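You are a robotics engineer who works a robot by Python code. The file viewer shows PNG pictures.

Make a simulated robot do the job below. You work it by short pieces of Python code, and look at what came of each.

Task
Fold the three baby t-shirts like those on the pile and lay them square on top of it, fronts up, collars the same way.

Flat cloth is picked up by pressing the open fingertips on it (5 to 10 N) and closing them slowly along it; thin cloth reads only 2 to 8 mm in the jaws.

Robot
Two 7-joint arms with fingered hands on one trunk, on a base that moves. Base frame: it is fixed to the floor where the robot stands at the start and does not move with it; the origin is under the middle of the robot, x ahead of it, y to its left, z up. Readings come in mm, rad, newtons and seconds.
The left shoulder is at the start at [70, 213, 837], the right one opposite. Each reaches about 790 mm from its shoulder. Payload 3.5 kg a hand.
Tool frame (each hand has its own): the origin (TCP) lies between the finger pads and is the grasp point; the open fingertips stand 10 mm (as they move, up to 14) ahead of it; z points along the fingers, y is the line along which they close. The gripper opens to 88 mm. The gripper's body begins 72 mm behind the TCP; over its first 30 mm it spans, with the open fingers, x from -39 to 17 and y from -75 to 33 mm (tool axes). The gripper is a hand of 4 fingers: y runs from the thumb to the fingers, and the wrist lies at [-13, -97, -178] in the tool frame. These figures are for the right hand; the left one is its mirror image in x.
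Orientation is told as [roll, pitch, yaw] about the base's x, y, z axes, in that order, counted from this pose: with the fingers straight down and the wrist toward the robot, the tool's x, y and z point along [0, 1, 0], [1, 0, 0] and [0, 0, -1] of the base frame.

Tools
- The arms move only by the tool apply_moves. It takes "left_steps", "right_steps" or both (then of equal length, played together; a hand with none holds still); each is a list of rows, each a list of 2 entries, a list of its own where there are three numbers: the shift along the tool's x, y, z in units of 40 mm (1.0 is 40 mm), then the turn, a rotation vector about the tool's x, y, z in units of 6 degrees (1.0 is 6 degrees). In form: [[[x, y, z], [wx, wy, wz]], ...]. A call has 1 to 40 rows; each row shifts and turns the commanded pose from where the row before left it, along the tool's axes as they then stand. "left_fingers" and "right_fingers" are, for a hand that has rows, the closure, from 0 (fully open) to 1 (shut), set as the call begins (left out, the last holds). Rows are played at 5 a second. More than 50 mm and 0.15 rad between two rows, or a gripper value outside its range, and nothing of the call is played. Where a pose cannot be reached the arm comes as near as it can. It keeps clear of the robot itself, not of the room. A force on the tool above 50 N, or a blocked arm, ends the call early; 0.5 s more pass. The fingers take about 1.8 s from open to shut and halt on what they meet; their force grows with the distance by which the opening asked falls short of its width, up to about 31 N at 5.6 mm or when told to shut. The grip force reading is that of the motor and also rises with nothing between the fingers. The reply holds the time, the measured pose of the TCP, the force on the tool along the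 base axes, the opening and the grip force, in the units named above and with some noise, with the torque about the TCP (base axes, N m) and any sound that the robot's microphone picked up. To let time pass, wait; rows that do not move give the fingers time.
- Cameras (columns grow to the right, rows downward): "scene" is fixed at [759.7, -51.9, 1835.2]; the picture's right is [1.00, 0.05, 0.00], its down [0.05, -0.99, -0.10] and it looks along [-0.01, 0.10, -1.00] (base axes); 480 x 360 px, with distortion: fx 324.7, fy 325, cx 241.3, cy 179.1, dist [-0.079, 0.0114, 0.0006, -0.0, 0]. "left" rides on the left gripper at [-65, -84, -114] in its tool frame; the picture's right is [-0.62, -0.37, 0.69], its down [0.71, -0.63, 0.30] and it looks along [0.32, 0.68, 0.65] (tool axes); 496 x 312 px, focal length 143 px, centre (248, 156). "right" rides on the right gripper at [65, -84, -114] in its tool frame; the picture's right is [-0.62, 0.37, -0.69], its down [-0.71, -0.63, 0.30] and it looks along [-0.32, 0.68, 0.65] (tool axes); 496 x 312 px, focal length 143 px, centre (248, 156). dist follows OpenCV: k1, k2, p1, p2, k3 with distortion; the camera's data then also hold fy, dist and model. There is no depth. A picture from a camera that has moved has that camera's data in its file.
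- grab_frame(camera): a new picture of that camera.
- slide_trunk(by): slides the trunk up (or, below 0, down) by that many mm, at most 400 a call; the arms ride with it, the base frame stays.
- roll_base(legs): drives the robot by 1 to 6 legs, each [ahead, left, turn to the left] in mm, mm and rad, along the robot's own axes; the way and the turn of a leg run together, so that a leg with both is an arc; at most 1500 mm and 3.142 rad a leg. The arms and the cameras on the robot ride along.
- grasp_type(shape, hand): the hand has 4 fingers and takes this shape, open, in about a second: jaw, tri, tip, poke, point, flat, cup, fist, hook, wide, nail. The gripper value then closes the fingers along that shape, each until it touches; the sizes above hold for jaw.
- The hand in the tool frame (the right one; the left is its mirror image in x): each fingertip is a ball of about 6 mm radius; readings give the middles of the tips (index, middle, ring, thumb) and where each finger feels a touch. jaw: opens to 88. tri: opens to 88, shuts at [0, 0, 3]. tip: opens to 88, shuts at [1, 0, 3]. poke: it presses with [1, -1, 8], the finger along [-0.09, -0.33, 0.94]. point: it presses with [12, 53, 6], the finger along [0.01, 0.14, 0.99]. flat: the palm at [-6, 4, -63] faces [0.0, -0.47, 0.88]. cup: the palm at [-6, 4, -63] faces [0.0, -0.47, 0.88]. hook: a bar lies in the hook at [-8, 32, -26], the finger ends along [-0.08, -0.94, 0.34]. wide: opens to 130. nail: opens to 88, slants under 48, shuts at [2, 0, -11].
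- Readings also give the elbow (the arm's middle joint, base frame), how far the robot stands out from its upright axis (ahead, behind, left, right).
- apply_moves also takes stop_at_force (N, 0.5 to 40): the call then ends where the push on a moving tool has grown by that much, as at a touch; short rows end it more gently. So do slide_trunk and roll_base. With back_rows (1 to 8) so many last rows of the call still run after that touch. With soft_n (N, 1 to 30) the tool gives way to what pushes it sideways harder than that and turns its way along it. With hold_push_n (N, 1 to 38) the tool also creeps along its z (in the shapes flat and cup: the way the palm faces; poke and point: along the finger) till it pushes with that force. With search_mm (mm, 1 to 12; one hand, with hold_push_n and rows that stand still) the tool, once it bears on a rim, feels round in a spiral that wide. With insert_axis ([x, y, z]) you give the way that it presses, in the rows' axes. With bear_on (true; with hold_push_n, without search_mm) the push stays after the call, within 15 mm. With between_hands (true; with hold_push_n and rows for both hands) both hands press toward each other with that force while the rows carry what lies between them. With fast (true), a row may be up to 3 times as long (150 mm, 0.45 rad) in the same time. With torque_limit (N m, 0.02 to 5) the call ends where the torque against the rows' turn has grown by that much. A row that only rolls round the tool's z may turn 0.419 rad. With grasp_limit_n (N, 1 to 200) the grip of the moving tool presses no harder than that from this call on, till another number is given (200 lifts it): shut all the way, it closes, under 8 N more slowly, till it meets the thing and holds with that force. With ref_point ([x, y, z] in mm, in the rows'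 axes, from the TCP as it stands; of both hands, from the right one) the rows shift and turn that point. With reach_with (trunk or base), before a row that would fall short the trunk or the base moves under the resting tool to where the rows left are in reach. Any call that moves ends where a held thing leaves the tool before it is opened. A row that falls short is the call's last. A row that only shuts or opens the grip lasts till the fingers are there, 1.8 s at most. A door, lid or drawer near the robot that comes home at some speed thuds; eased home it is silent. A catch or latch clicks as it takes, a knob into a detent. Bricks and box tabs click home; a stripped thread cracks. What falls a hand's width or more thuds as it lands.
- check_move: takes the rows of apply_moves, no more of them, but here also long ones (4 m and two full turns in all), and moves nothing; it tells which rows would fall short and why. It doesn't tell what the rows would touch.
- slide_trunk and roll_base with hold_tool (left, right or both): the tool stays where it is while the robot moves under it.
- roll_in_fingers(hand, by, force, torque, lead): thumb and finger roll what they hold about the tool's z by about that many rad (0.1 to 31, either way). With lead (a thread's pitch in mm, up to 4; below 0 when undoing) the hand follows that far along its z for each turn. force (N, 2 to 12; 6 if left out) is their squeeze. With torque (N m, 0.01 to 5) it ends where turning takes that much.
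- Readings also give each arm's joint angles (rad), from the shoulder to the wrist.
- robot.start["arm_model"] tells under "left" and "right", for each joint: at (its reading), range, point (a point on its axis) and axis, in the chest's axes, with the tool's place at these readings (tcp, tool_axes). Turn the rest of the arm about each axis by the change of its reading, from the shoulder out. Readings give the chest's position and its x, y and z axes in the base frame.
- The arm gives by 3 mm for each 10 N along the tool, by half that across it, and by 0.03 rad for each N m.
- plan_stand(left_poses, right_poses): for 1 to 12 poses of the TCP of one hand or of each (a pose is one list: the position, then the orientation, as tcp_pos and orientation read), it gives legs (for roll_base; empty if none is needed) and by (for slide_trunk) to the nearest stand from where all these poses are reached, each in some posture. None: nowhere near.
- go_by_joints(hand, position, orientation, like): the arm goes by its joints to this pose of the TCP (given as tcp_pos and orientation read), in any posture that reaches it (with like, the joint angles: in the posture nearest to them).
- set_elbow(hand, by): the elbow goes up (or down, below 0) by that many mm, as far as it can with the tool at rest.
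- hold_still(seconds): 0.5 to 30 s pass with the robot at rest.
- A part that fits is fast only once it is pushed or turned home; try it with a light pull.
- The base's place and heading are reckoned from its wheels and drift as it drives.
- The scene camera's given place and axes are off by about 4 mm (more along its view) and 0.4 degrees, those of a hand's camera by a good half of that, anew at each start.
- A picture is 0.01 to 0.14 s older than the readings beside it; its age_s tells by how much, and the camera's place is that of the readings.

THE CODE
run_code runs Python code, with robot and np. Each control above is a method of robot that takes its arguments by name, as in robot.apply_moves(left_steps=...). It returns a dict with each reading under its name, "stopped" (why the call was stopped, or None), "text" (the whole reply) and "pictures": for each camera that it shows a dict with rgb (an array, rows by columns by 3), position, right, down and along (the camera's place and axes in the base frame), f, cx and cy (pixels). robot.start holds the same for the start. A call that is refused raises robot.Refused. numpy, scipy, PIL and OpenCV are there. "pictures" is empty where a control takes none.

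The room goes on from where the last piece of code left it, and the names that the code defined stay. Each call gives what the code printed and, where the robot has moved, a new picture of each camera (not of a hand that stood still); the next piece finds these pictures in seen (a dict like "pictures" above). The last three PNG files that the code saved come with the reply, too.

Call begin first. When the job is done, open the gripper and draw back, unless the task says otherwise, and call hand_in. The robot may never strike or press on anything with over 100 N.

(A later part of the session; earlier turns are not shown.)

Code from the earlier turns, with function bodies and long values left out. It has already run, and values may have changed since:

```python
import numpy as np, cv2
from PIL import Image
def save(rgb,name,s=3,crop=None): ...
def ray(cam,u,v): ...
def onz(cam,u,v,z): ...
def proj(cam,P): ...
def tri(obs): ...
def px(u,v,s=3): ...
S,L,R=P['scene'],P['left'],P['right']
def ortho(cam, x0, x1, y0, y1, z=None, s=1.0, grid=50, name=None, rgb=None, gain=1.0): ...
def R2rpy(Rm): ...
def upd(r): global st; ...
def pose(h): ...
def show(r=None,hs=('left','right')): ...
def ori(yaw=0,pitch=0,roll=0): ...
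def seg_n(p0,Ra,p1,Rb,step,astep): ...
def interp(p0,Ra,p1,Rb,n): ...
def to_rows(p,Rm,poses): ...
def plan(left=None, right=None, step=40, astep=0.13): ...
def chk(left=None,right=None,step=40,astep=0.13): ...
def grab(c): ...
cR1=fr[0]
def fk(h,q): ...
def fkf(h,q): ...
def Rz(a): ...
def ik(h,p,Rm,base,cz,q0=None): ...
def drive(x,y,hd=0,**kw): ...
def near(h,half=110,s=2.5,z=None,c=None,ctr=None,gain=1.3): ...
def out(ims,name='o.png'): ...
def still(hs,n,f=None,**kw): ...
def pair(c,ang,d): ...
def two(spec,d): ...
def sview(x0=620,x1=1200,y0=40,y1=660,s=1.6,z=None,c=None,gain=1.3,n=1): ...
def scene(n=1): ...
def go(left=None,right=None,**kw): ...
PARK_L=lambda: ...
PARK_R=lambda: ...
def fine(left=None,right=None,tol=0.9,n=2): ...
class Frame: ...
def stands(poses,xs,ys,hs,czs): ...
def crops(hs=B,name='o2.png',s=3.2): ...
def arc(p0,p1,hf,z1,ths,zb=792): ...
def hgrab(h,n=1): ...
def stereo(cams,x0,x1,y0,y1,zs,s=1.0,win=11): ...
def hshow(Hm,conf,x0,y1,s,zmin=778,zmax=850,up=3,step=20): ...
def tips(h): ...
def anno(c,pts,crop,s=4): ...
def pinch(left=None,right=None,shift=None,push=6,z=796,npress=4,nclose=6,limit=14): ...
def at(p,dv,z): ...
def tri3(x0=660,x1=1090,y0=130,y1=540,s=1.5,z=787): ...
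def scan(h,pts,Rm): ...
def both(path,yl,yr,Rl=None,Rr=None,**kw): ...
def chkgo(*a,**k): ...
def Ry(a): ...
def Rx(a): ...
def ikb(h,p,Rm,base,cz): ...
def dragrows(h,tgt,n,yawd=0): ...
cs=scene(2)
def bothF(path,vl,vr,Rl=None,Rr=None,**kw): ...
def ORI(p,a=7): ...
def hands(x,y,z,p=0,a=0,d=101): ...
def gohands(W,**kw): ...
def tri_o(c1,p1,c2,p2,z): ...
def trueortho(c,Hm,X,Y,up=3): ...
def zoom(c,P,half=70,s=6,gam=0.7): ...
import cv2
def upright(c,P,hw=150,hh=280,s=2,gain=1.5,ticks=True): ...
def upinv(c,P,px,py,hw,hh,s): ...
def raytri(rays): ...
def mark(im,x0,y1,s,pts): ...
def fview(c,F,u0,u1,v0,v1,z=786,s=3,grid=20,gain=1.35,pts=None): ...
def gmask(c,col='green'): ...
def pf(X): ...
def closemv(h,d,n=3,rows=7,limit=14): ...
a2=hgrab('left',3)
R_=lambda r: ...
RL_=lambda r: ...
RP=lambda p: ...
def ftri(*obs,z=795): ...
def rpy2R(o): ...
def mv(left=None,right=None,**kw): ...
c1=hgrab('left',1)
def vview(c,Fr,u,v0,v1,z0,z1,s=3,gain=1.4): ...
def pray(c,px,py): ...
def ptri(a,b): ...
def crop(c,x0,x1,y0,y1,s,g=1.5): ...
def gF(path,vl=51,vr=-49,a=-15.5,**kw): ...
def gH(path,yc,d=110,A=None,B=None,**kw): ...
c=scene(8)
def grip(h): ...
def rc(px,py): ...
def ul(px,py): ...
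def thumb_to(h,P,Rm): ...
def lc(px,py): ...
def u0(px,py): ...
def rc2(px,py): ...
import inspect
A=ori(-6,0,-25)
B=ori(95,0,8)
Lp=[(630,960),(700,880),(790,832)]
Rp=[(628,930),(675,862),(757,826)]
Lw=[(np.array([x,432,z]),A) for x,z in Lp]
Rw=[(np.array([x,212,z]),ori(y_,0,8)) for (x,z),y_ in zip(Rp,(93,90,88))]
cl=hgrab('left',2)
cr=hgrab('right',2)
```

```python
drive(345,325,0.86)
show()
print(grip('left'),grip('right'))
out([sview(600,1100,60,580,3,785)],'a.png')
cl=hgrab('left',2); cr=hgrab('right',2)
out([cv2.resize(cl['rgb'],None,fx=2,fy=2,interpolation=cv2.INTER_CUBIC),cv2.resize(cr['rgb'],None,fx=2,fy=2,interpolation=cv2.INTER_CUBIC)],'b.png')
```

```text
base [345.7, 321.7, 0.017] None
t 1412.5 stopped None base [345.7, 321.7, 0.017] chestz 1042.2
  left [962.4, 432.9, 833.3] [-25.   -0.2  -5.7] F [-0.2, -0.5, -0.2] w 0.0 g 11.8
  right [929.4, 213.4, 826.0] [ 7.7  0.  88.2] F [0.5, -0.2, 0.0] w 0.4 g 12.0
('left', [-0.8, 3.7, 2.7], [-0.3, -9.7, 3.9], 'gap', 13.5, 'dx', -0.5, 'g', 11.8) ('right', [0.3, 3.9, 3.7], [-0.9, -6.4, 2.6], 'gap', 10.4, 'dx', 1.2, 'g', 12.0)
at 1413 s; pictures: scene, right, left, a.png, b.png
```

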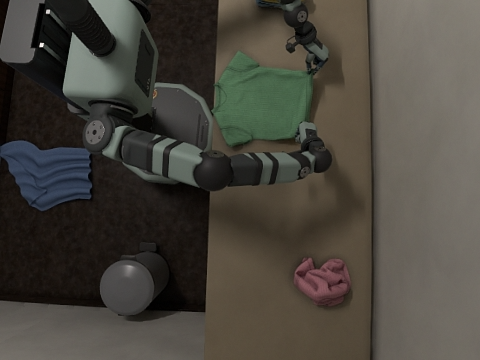

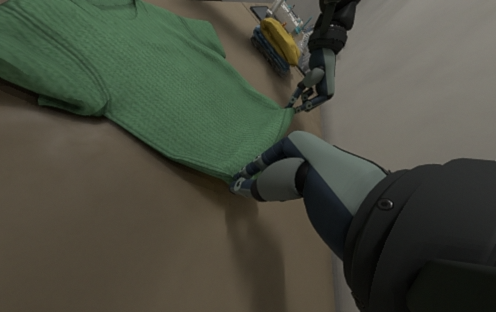

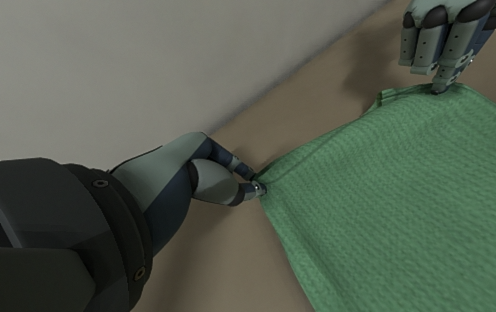

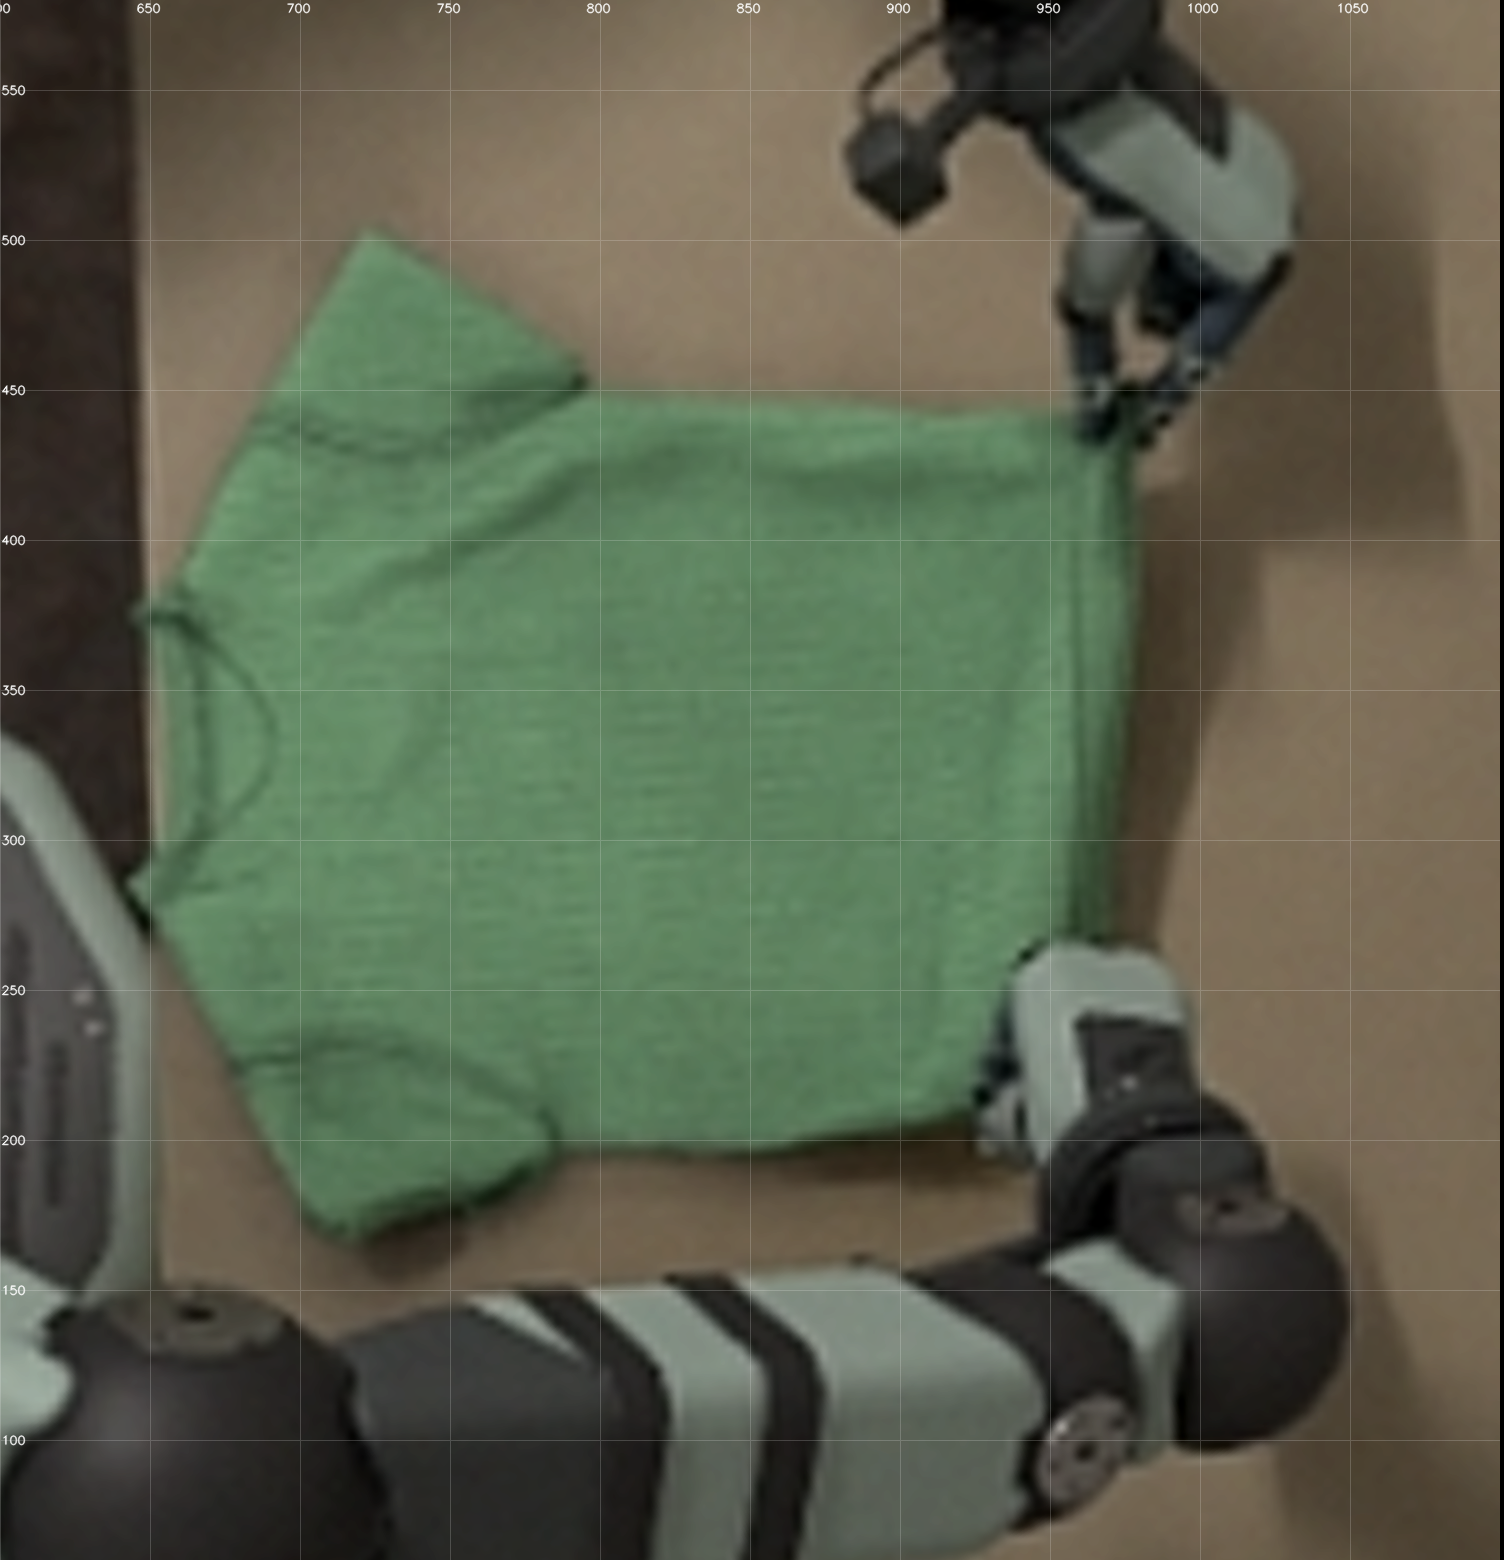

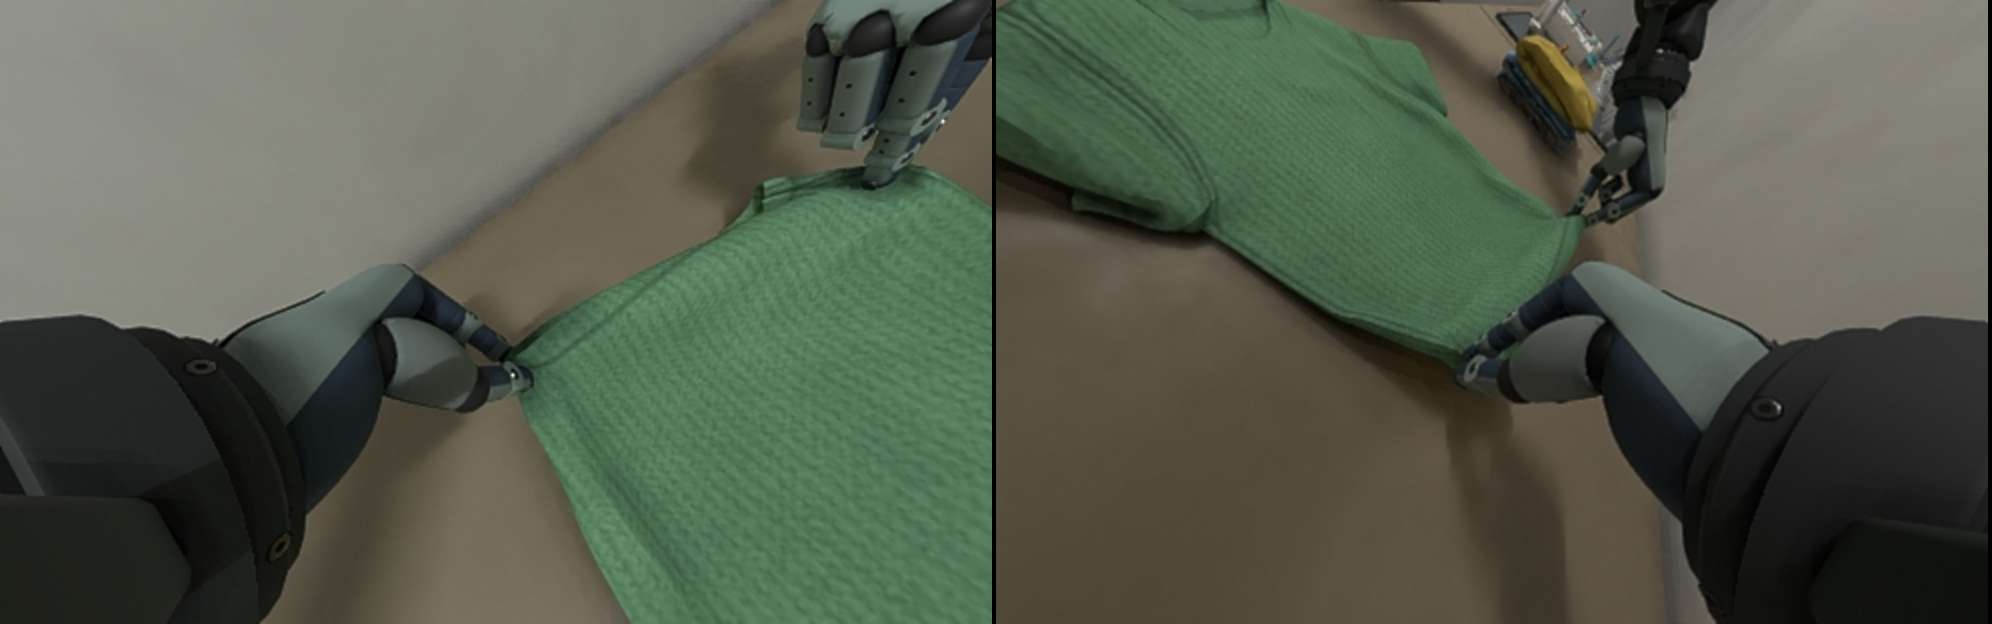

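```python
sc_faceup=scene(3)
Lp=[(930,900),(870,970),(810,1010)]
Rp=[(905,885),(860,945),(810,980)]
Lw=[(np.array([x,432,z]),A) for x,z in Lp]; Rw=[(np.array([x,215,z]),ori(88,0,8)) for (x,z) in Rp]
go(left=Lw,right=Rw,step=22,quiet=True)
r=upd(robot.slide_trunk(by=200)); show()
print(grip('left'),grip('right'))
# plan rotation by -90 about centre
C=np.array([345+500,322,0.])
Lw=[];Rw=[]
for a in (-22,-45,-68,-90):
    k=a/-90
    Cc=np.array([810+35*k,323,0])
    Lw.append((Cc+Rz(a)@[0,108,0]+[0,0,1205],Rz(a)@ori(-6+6*k,0,-25+20*k)))
    Rw.append((Cc+Rz(a)@[0,-108,0]+[0,0,1178],Rz(a)@ori(88+5*k,0,8)))
print(chk(left=Lw,right=Rw)['text'][:500])
```

```text
t 1419.1 stopped None base [345.8, 321.7, 0.017] chestz 1240.0
  left [811.0, 431.5, 1207.8] [-25.2   0.1  -5.8] F [0.1, 0.1, -0.4] w 0.0 g 12.2
  right [810.3, 214.8, 1179.7] [ 8.3  0.1 88.2] F [0.0, 1.0, -0.1] w 0.4 g 11.9
('left', [-0.1, 1.9, 3.8], [-0.3, -9.7, 3.9], 'gap', 11.6, 'dx', 0.2, 'g', 12.2) ('right', [0.3, 3.9, 3.7], [-0.9, -6.4, 2.6], 'gap', 10.4, 'dx', 1.2, 'g', 11.9)
left hand would fall short: row 12 (row 12: the arm would meet the robot's body; short by 12.0 mm and 0.105 rad; no clear posture reaches the last pose from here; it does with the base 100.0 mm ahead and 0.0 to the left; it does with the tool turned by [0.0, -0.524, 0.0] rad about the base axes; with reach_with the robot looks for a place from which the rows are in reach)
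left fingertips at the last pose, as now bent (base frame): [[950.0, 322.0, 1203.0], [962.0, 325.0, 1254.0], [977.0, 327.0, 1
at 1419 s; pictures: scene, right, left
```

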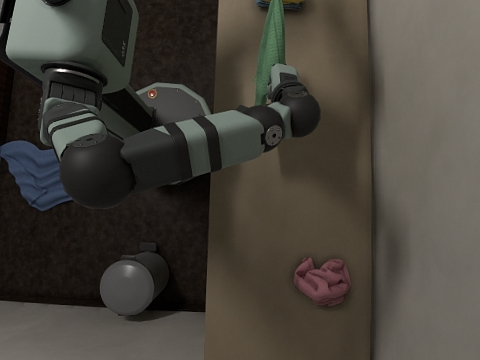

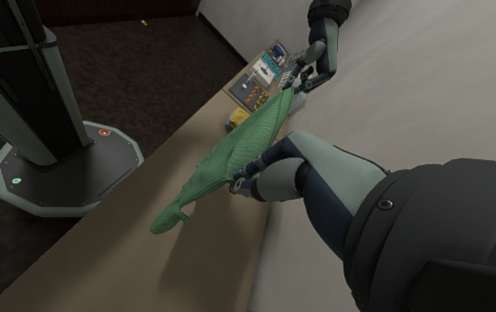

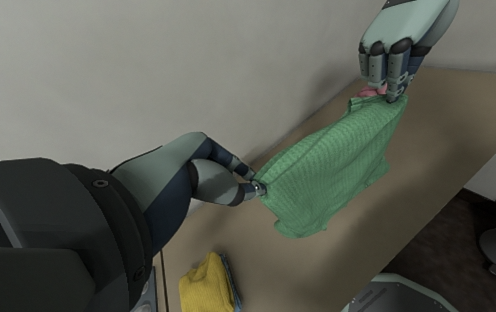

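```python
def rotplan(tot,cx,cy,yl,rl,pl=0,n=4):
    Lw=[];Rw=[]
    for k in np.linspace(0,1,n+1)[1:]:
        a=tot*k
        Cc=np.array([810+(cx-810)*k,323+(cy-323)*k,0])
        Lw.append((Cc+Rz(a)@[0,106,0]+[0,0,1205],Rz(a)@ori(-6+(yl+6)*k,pl*k,-25+(rl+25)*k)))
        Rw.append((Cc+Rz(a)@[0,-106,0]+[0,0,1178],Rz(a)@ori(88+5*k,0,8)))
    return Lw,Rw
for v in [(-90,835,350,15,5,0),(-80,830,330,10,0,0),(-75,830,330,0,0,0),(-85,825,350,15,10,0)]:
    Lw,Rw=rotplan(*v); print(v,chk(left=Lw,right=Rw)['text'][:160])
```

```text
(-90, 835, 350, 15, 5, 0) every row is in reach
left fingertips at the last pose, as now bent (base frame): [[939.0, 349.0, 1203.0], [941.0, 353.0, 1255.0], [954.0, 359.0, 1262.0], [937.
(-80, 830, 330, 10, 0, 0) every row is in reach
left fingertips at the last pose, as now bent (base frame): [[932.0, 347.0, 1203.0], [938.0, 353.0, 1255.0], [951.0, 360.0, 1261.0], [929.
(-75, 830, 330, 0, 0, 0) every row is in reach
left fingertips at the last pose, as now bent (base frame): [[930.0, 356.0, 1203.0], [937.0, 362.0, 1255.0], [950.0, 367.0, 1261.0], [928.
(-85, 825, 350, 15, 10, 0) every row is in reach
left fingertips at the last pose, as now bent (base frame): [[929.0, 358.0, 1203.0], [927.0, 361.0, 1255.0], [938.0, 367.0, 1264.0], [926.
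at 1422 s; pictures: scene
```

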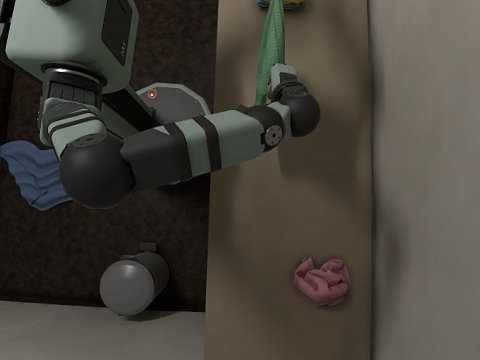

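```python
Lw,Rw=rotplan(-90,835,350,15,5,0)
go(left=Lw,right=Rw,step=22,quiet=True)
print(grip('left'),grip('right'))
drive(325,150,-15)
r=upd(robot.slide_trunk(by=-80)); show()
print(grip('left'),grip('right'))
cl=hgrab('left',2); cr=hgrab('right',2)
out([cv2.resize(cl['rgb'],None,fx=2,fy=2,interpolation=cv2.INTER_CUBIC),cv2.resize(cr['rgb'],None,fx=2,fy=2,interpolation=cv2.INTER_CUBIC)],'b.png')
```

```text
('left', [-0.1, 1.9, 3.8], [-1.4, -10.6, 2.4], 'gap', 12.6, 'dx', 1.3, 'g', 11.8) ('right', [0.3, 3.9, 3.7], [-2.0, -6.1, 3.1], 'gap', 10.3, 'dx', 2.3, 'g', 11.9)
base [326.4, 146.1, -0.267] None
t 1432.7 stopped None base [326.4, 146.1, -0.267] chestz 1162.1
  left [900.5, 8.8, 1126.8] [  5.3   0.2 -91.3] F [0.1, -0.1, -0.4] w 0.0 g 12.2
  right [698.8, 67.1, 1100.0] [  8.2  -0.2 -13.4] F [0.1, -0.2, -0.3] w 0.4 g 11.5
('left', [-1.1, 2.7, 2.7], [-1.4, -10.6, 2.4], 'gap', 13.3, 'dx', 0.3, 'g', 12.2) ('right', [0.3, 3.9, 3.7], [-2.4, -5.8, 2.5], 'gap', 10.1, 'dx', 2.7, 'g', 11.5)
at 1433 s; pictures: scene, right, left, b.png
```

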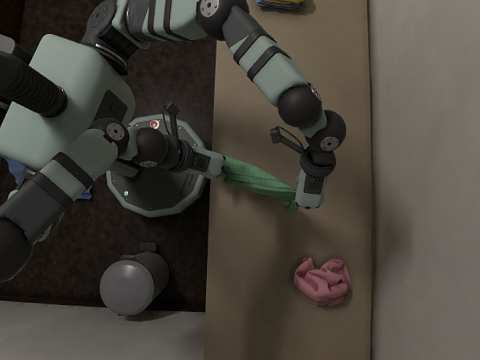

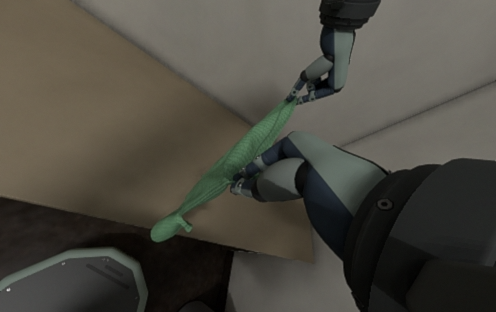

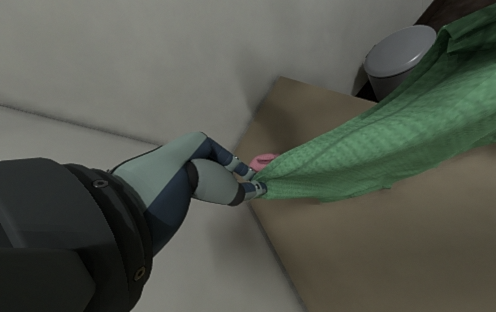

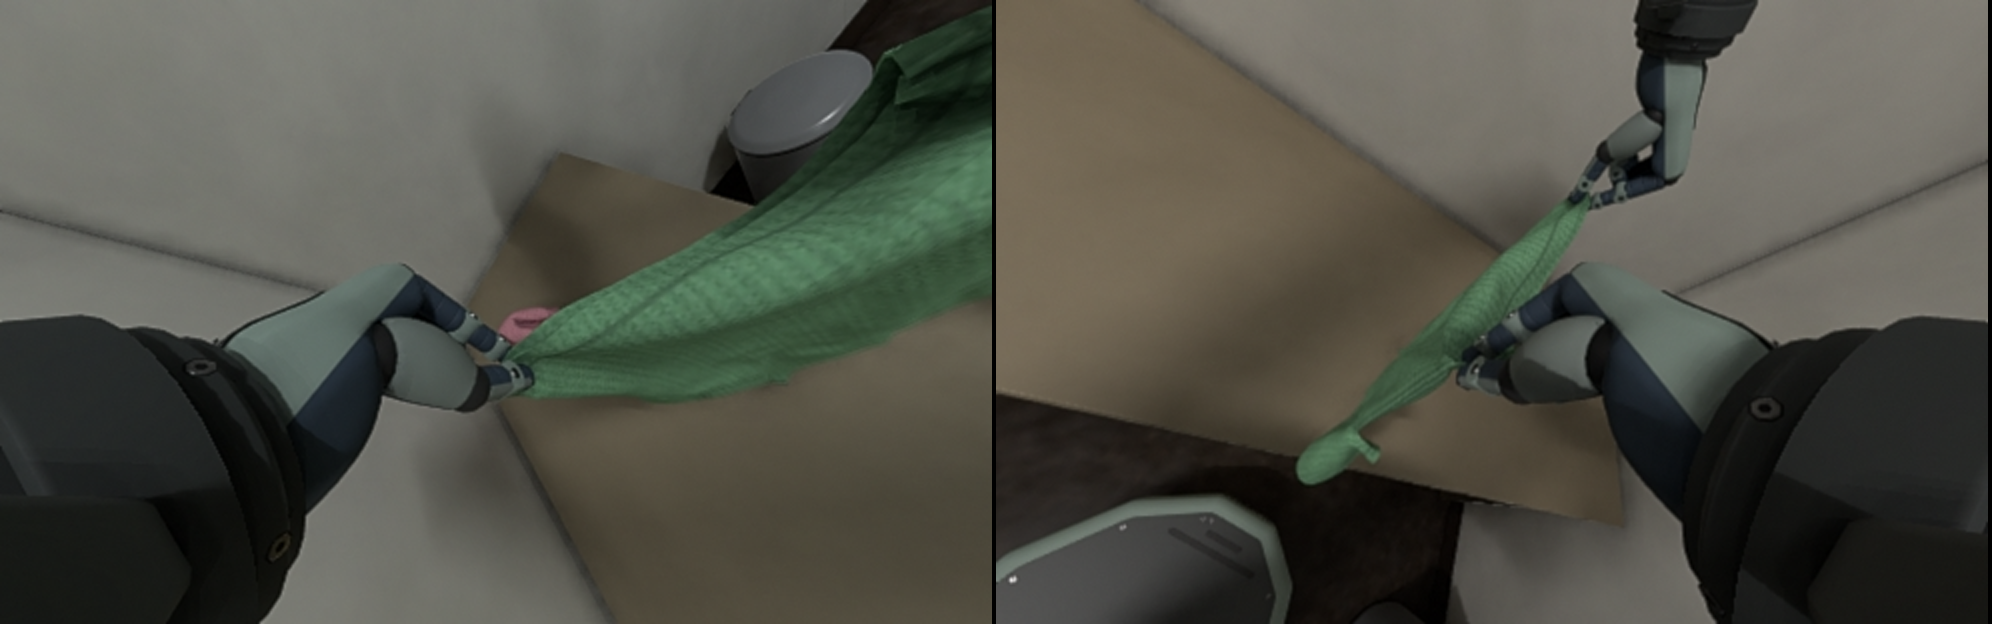

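```python
upd(robot.roll_base(legs=[[15,0,0]]))
for dz,dl in [(-35,50),(-40,65),(-45,70)]:
    upd(robot.slide_trunk(by=dz)); upd(robot.roll_base(legs=[[0,dl,0]]))
show(); print(grip('left'),grip('right'))
el=Rz(-15)@[0,1,0]
pl,Rl_=pose('left'); pr,Rr_=pose('right')
def P(p,s,z): q=p+el*s; q[2]=z; return q
Lw=[(P(pl,50,930),Rl_),(P(pl,100,860),Rl_)]; Rw=[(P(pr,45,910),Rr_),(P(pr,80,850),Rr_)]
print(chk(left=Lw,right=Rw)['text'][:400])
out([sview(600,1100,-60,460,2,785)],'a.png')
```

```text
t 1444.3 stopped None base [390.8, 322.5, -0.263] chestz 1045.5
  left [965.3, 189.5, 1005.5] [  5.2   0.1 -91. ] F [0.3, 0.0, -0.3] w 0.0 g 11.6
  right [763.5, 248.5, 979.5] [  8.1  -0.2 -13.2] F [0.0, 0.4, -0.6] w 0.4 g 11.6
('left', [-1.1, 2.7, 2.7], [-1.2, -8.7, 3.2], 'gap', 11.4, 'dx', 0.1, 'g', 11.6) ('right', [0.3, 3.9, 3.7], [-2.4, -5.8, 2.5], 'gap', 10.1, 'dx', 2.7, 'g', 11.6)
every row is in reach
left fingertips at the last pose, as now bent (base frame): [[992.0, 281.0, 858.0], [995.0, 286.0, 910.0], [1008.0, 288.0, 917.0], [992.0, 293.0, 858.0]]
right fingertips at the last pose, as now bent (base frame): [[788.0, 325.0, 847.0], [779.0, 312.0, 898.0], [774.0, 298.0, 902.0], [777.0, 324.0, 847.0]]
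at 1444 s; pictures: scene, right, left, a.png
```

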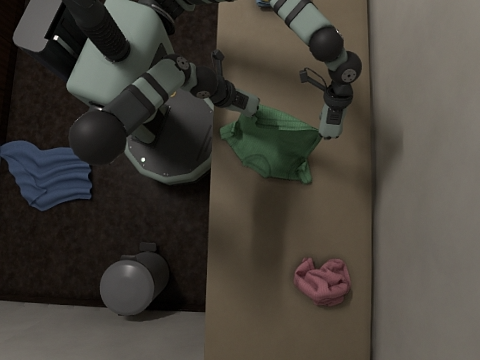

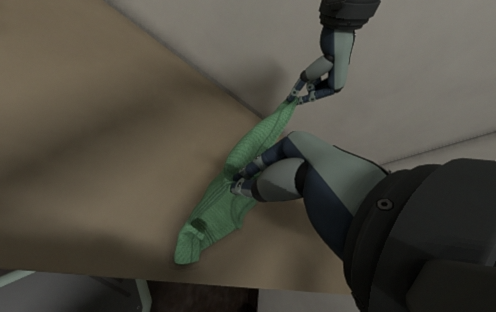

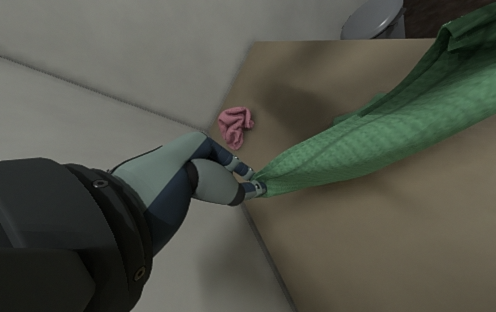

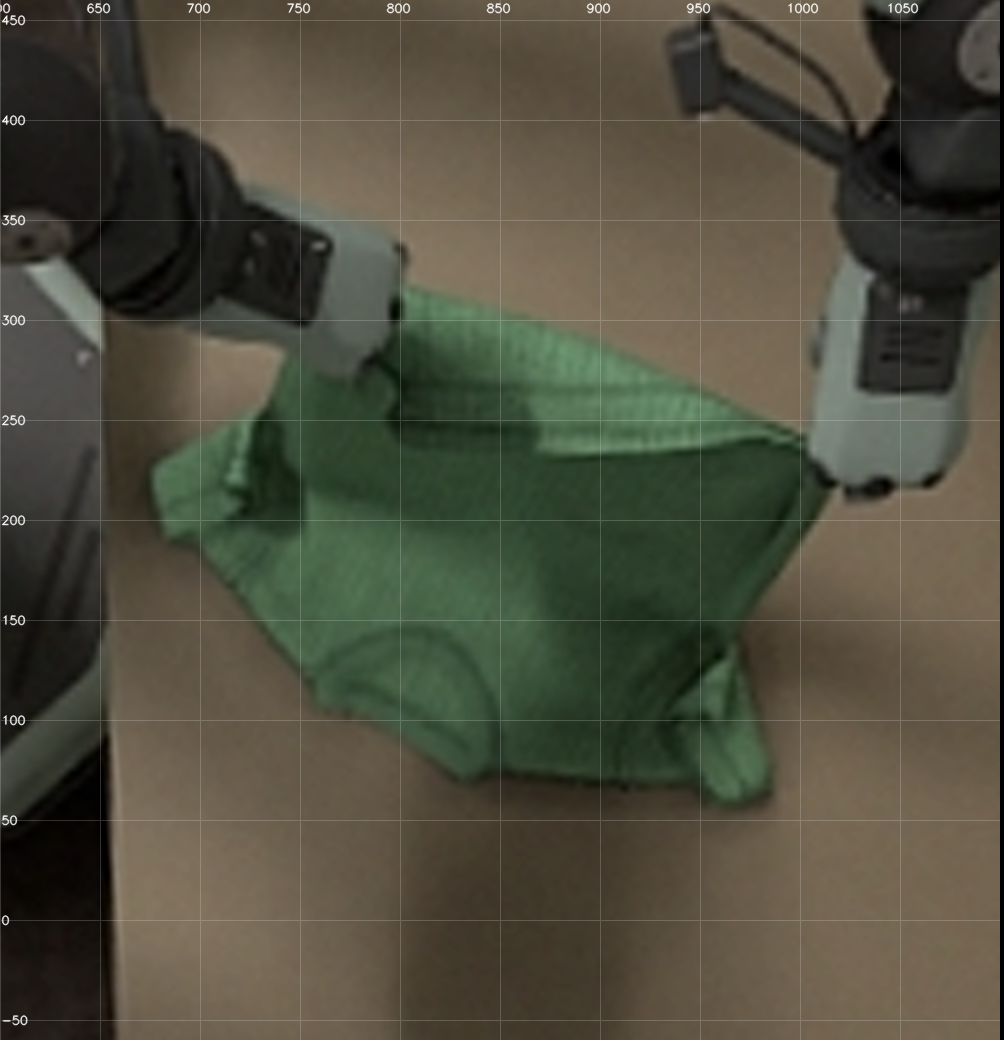

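```python
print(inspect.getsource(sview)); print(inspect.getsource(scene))
sc2=scene(6)
F1=Frame((660,328),0); F2=Frame((795,90),70)
a=fview(sc_faceup,F1,-30,110,-90,90,z=786,s=5,grid=200)
b=fview(sc2,F2,-30,110,-90,90,z=790,s=5,grid=200)
out([a,b],'a.png')
cr=hgrab('right',4)
out([crop(cr,160,300,150,290,6)],'b.png')
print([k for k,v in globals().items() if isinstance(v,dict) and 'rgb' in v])
import os,glob
print(sorted(glob.glob('*.png')))
```

```text
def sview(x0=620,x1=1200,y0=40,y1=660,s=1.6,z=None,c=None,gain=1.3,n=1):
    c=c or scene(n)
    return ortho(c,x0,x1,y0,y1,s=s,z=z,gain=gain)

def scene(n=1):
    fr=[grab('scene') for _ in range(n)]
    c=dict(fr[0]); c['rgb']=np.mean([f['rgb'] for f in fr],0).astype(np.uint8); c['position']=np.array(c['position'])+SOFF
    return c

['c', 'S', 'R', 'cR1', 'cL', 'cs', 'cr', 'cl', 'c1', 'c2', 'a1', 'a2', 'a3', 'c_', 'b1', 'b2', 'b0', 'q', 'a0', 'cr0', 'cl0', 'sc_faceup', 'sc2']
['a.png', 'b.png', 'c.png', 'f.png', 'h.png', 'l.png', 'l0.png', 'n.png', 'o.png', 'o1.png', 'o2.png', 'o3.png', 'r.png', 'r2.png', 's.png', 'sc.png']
at 1445 s; pictures: a.png, b.png
```

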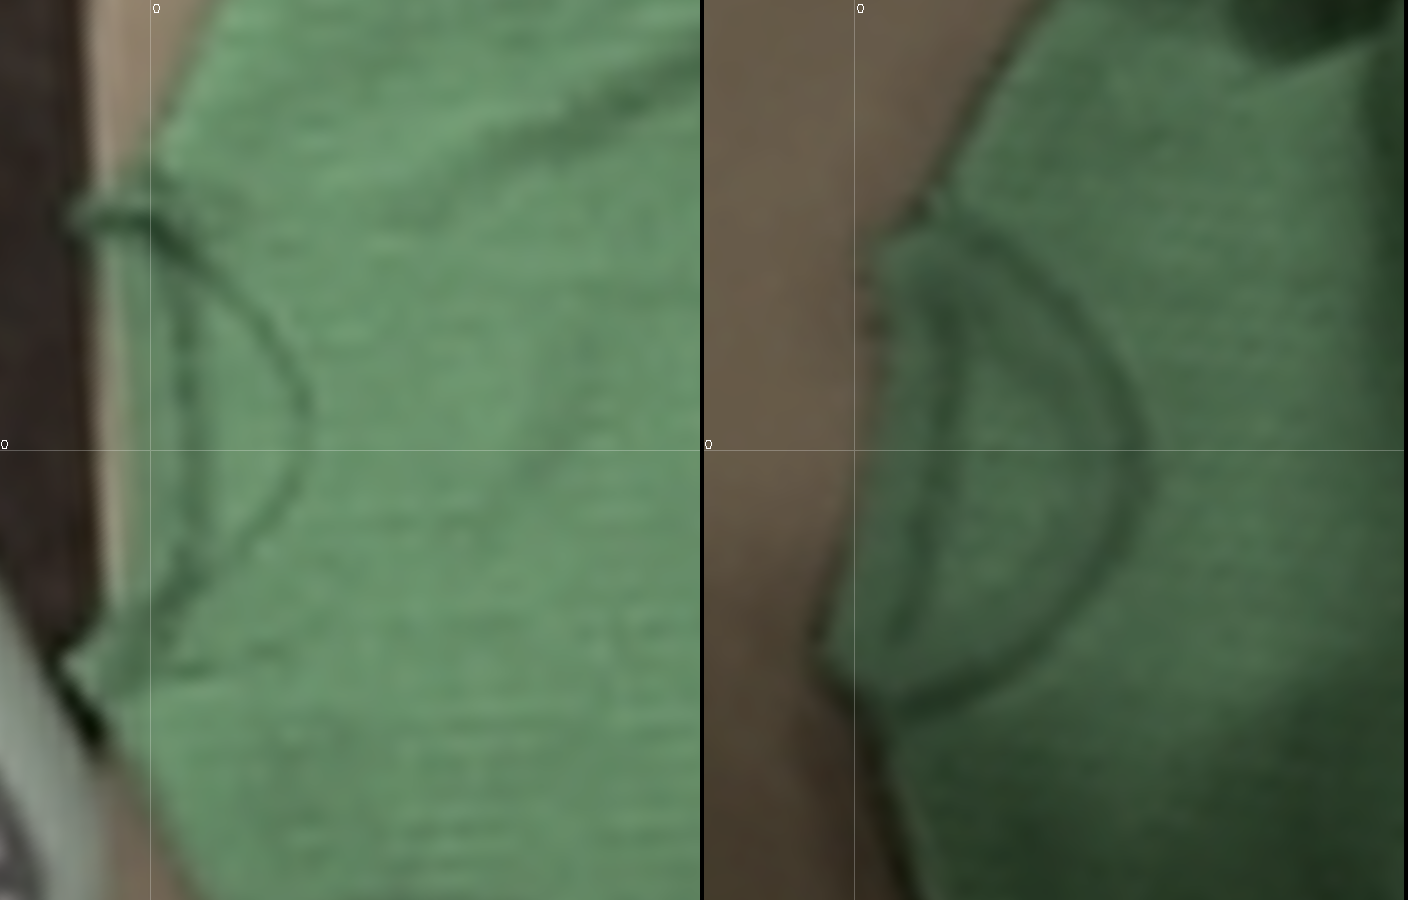

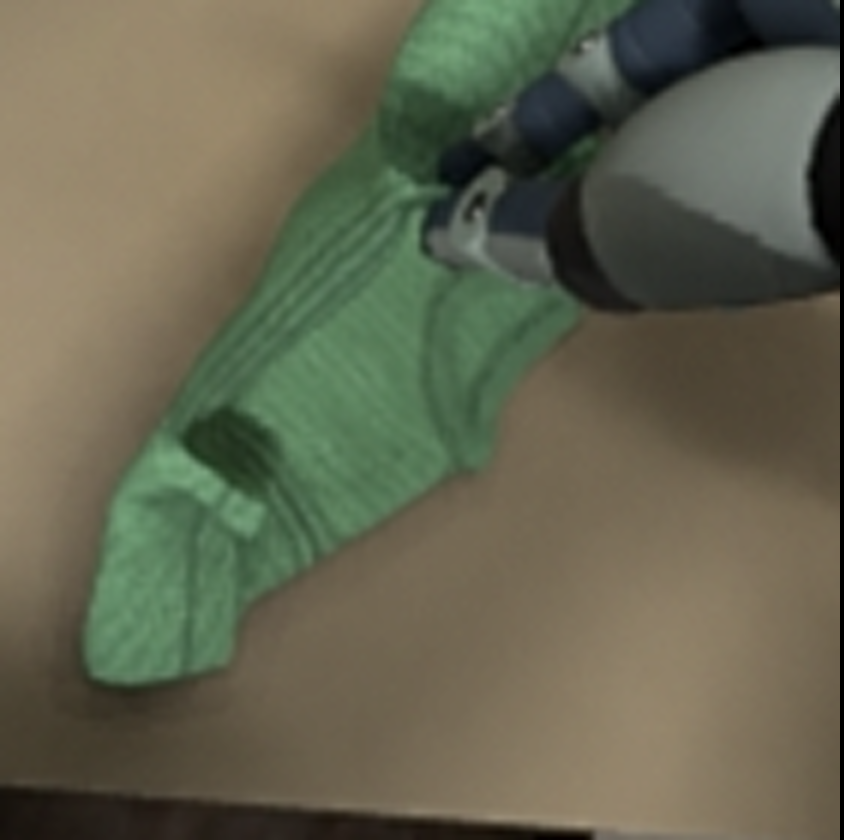

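```python
ims=[]
for k in ['c','S','R','cR1','cL','cs','c1','c2','a1','a2','a3','c_','b1','b2','b0','q','a0','cr0','cl0']:
    v=globals()[k]; im=cv2.resize(v['rgb'],(330,208)).copy(); cv2.putText(im,k,(5,20),cv2.FONT_HERSHEY_SIMPLEX,0.7,(255,255,0),2); ims.append(im)
for k,v in robot.start['pictures'].items():
    im=cv2.resize(v['rgb'],(330,208)).copy(); cv2.putText(im,'st'+k,(5,20),cv2.FONT_HERSHEY_SIMPLEX,0.7,(255,255,0),2); ims.append(im)
while len(ims)%6: ims.append(np.zeros((208,330,3),np.uint8))
Image.fromarray(np.vstack([np.hstack(ims[i:i+6]) for i in range(0,len(ims),6)])).save('a.png')
ims=[]
for f in ['c.png','f.png','h.png','l.png','l0.png','n.png','o.png','o1.png','o2.png','o3.png','r.png','r2.png','s.png','sc.png']:
    im=np.array(Image.open(f).convert('RGB').resize((390,280))); cv2.putText(im,f,(5,20),cv2.FONT_HERSHEY_SIMPLEX,0.7,(255,255,0),2); ims.append(im)
while len(ims)%5: ims.append(np.zeros((280,390,3),np.uint8))
Image.fromarray(np.vstack([np.hstack(ims[i:i+5]) for i in range(0,len(ims),5)])).save('b.png')
print(os.getcwd())
```

```text
/workdir/runs/start0
at 1445 s; pictures: a.png, b.png
```

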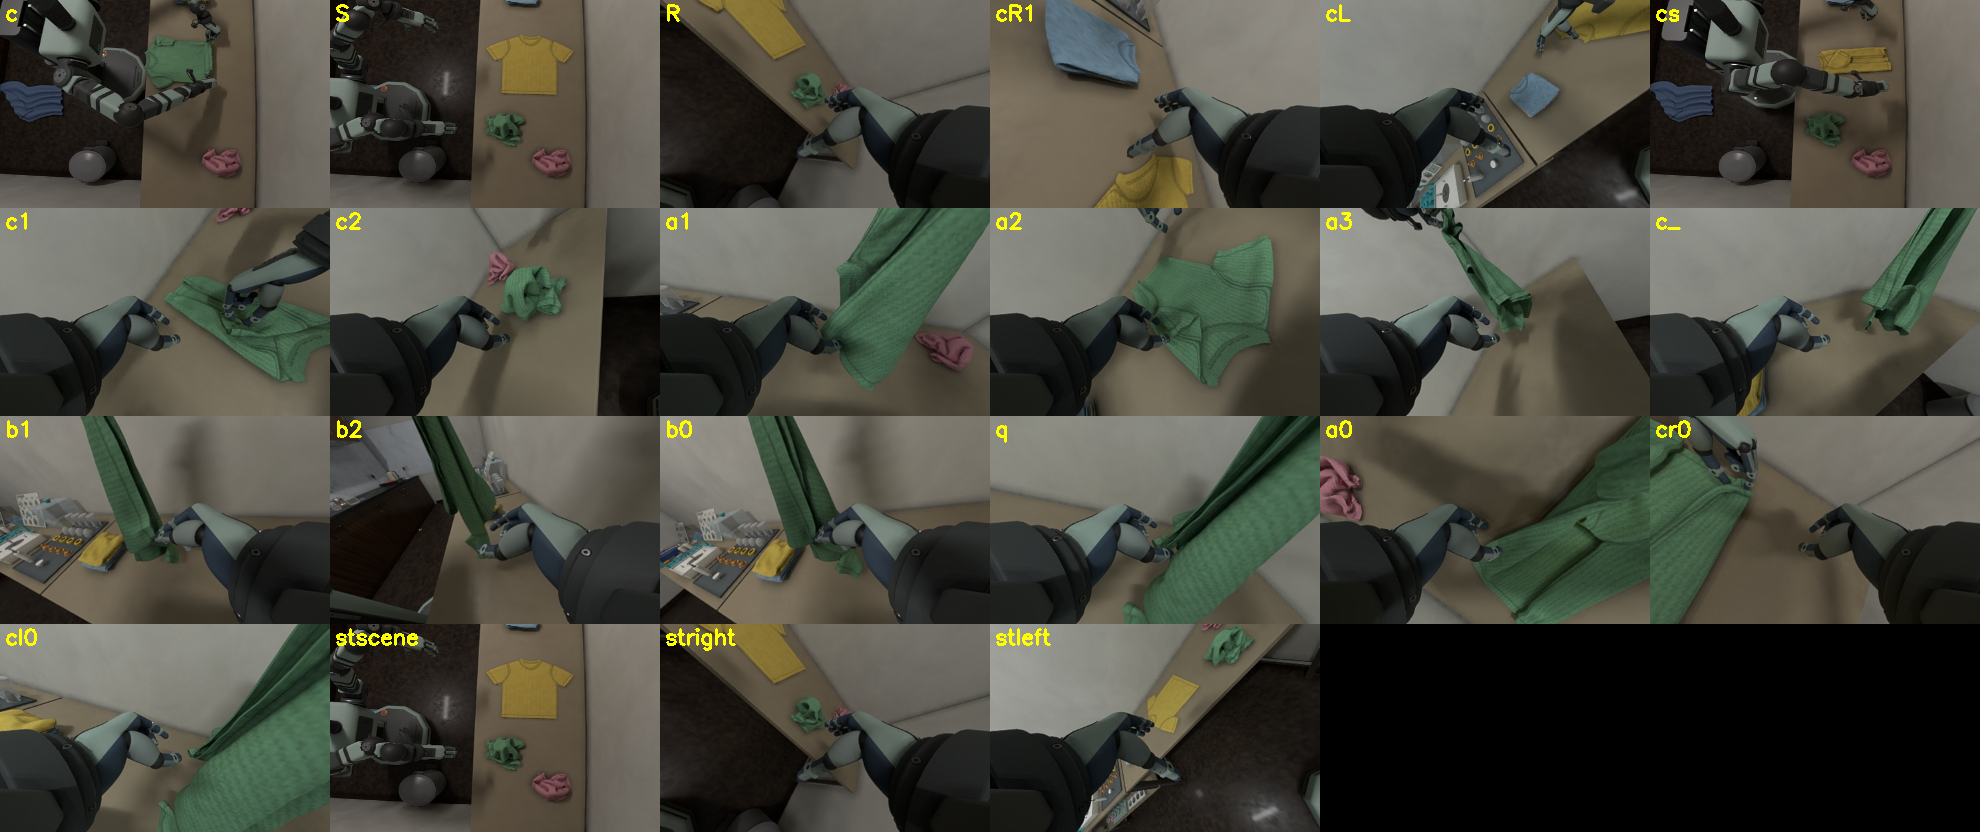

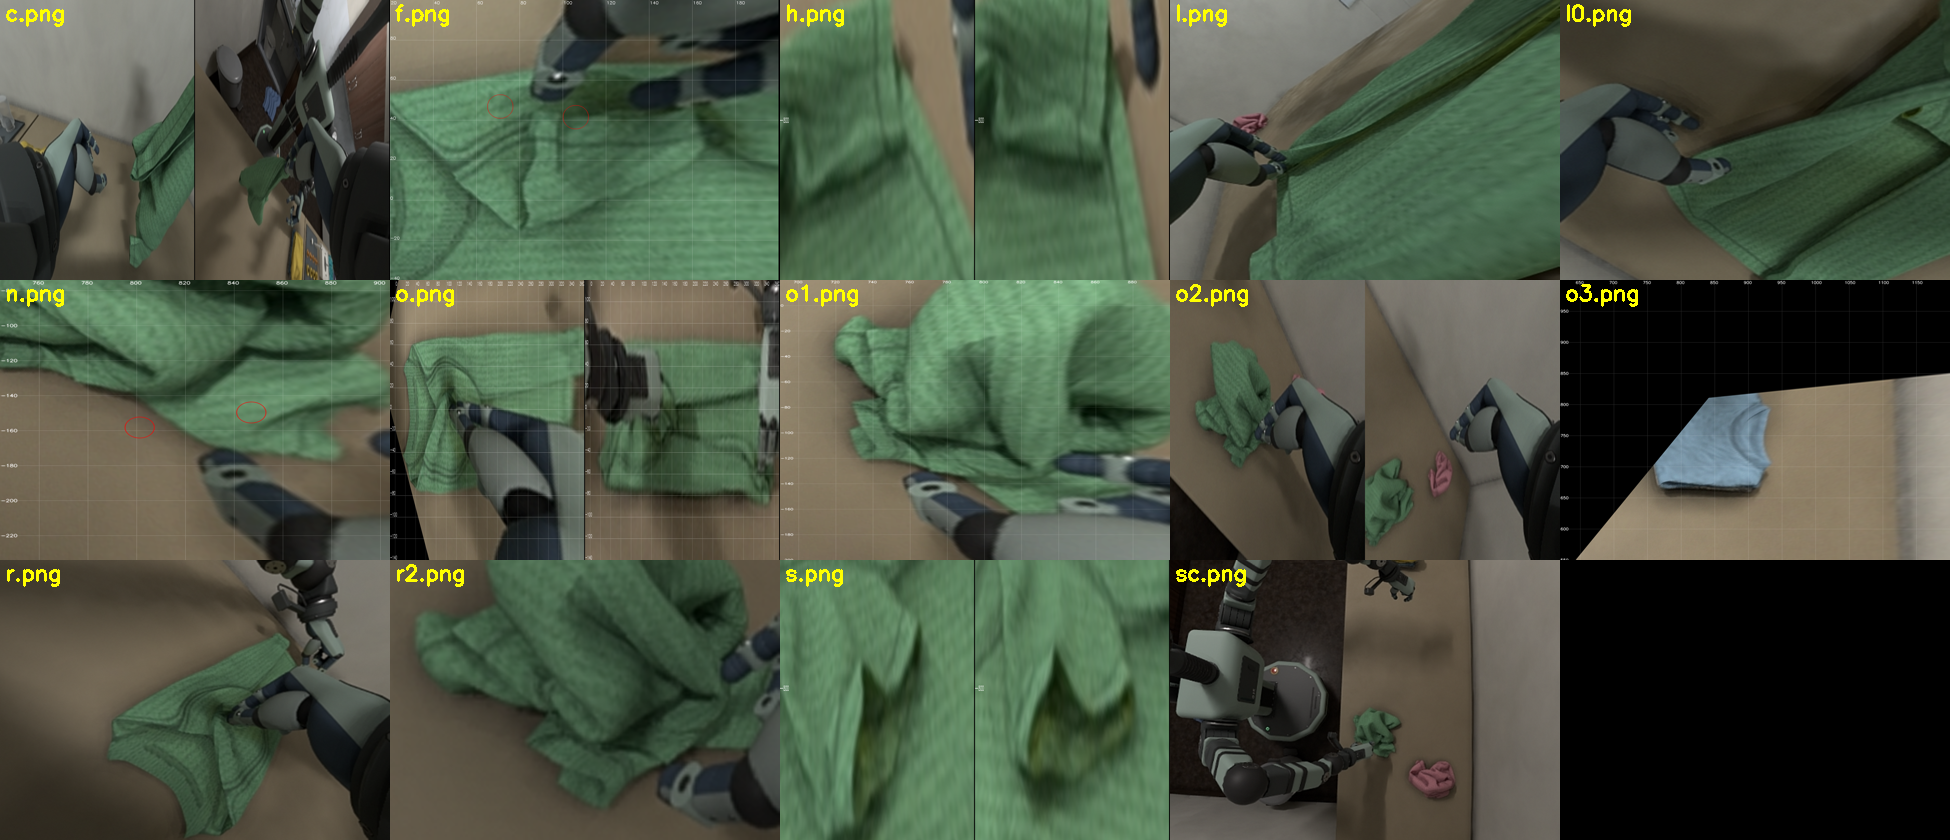

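```python
out([crop(cR1,130,230,30,130,6),crop(S,255,320,50,100,10)],'a.png')
out([crop(a2,230,440,130,290,4),crop(c1,370,496,160,270,6)],'b.png')
out([crop(c,200,290,60,150,8),crop(cs,250,330,70,130,10)],'c.png')
```

```text
at 1445 s; pictures: a.png, b.png, c.png
```

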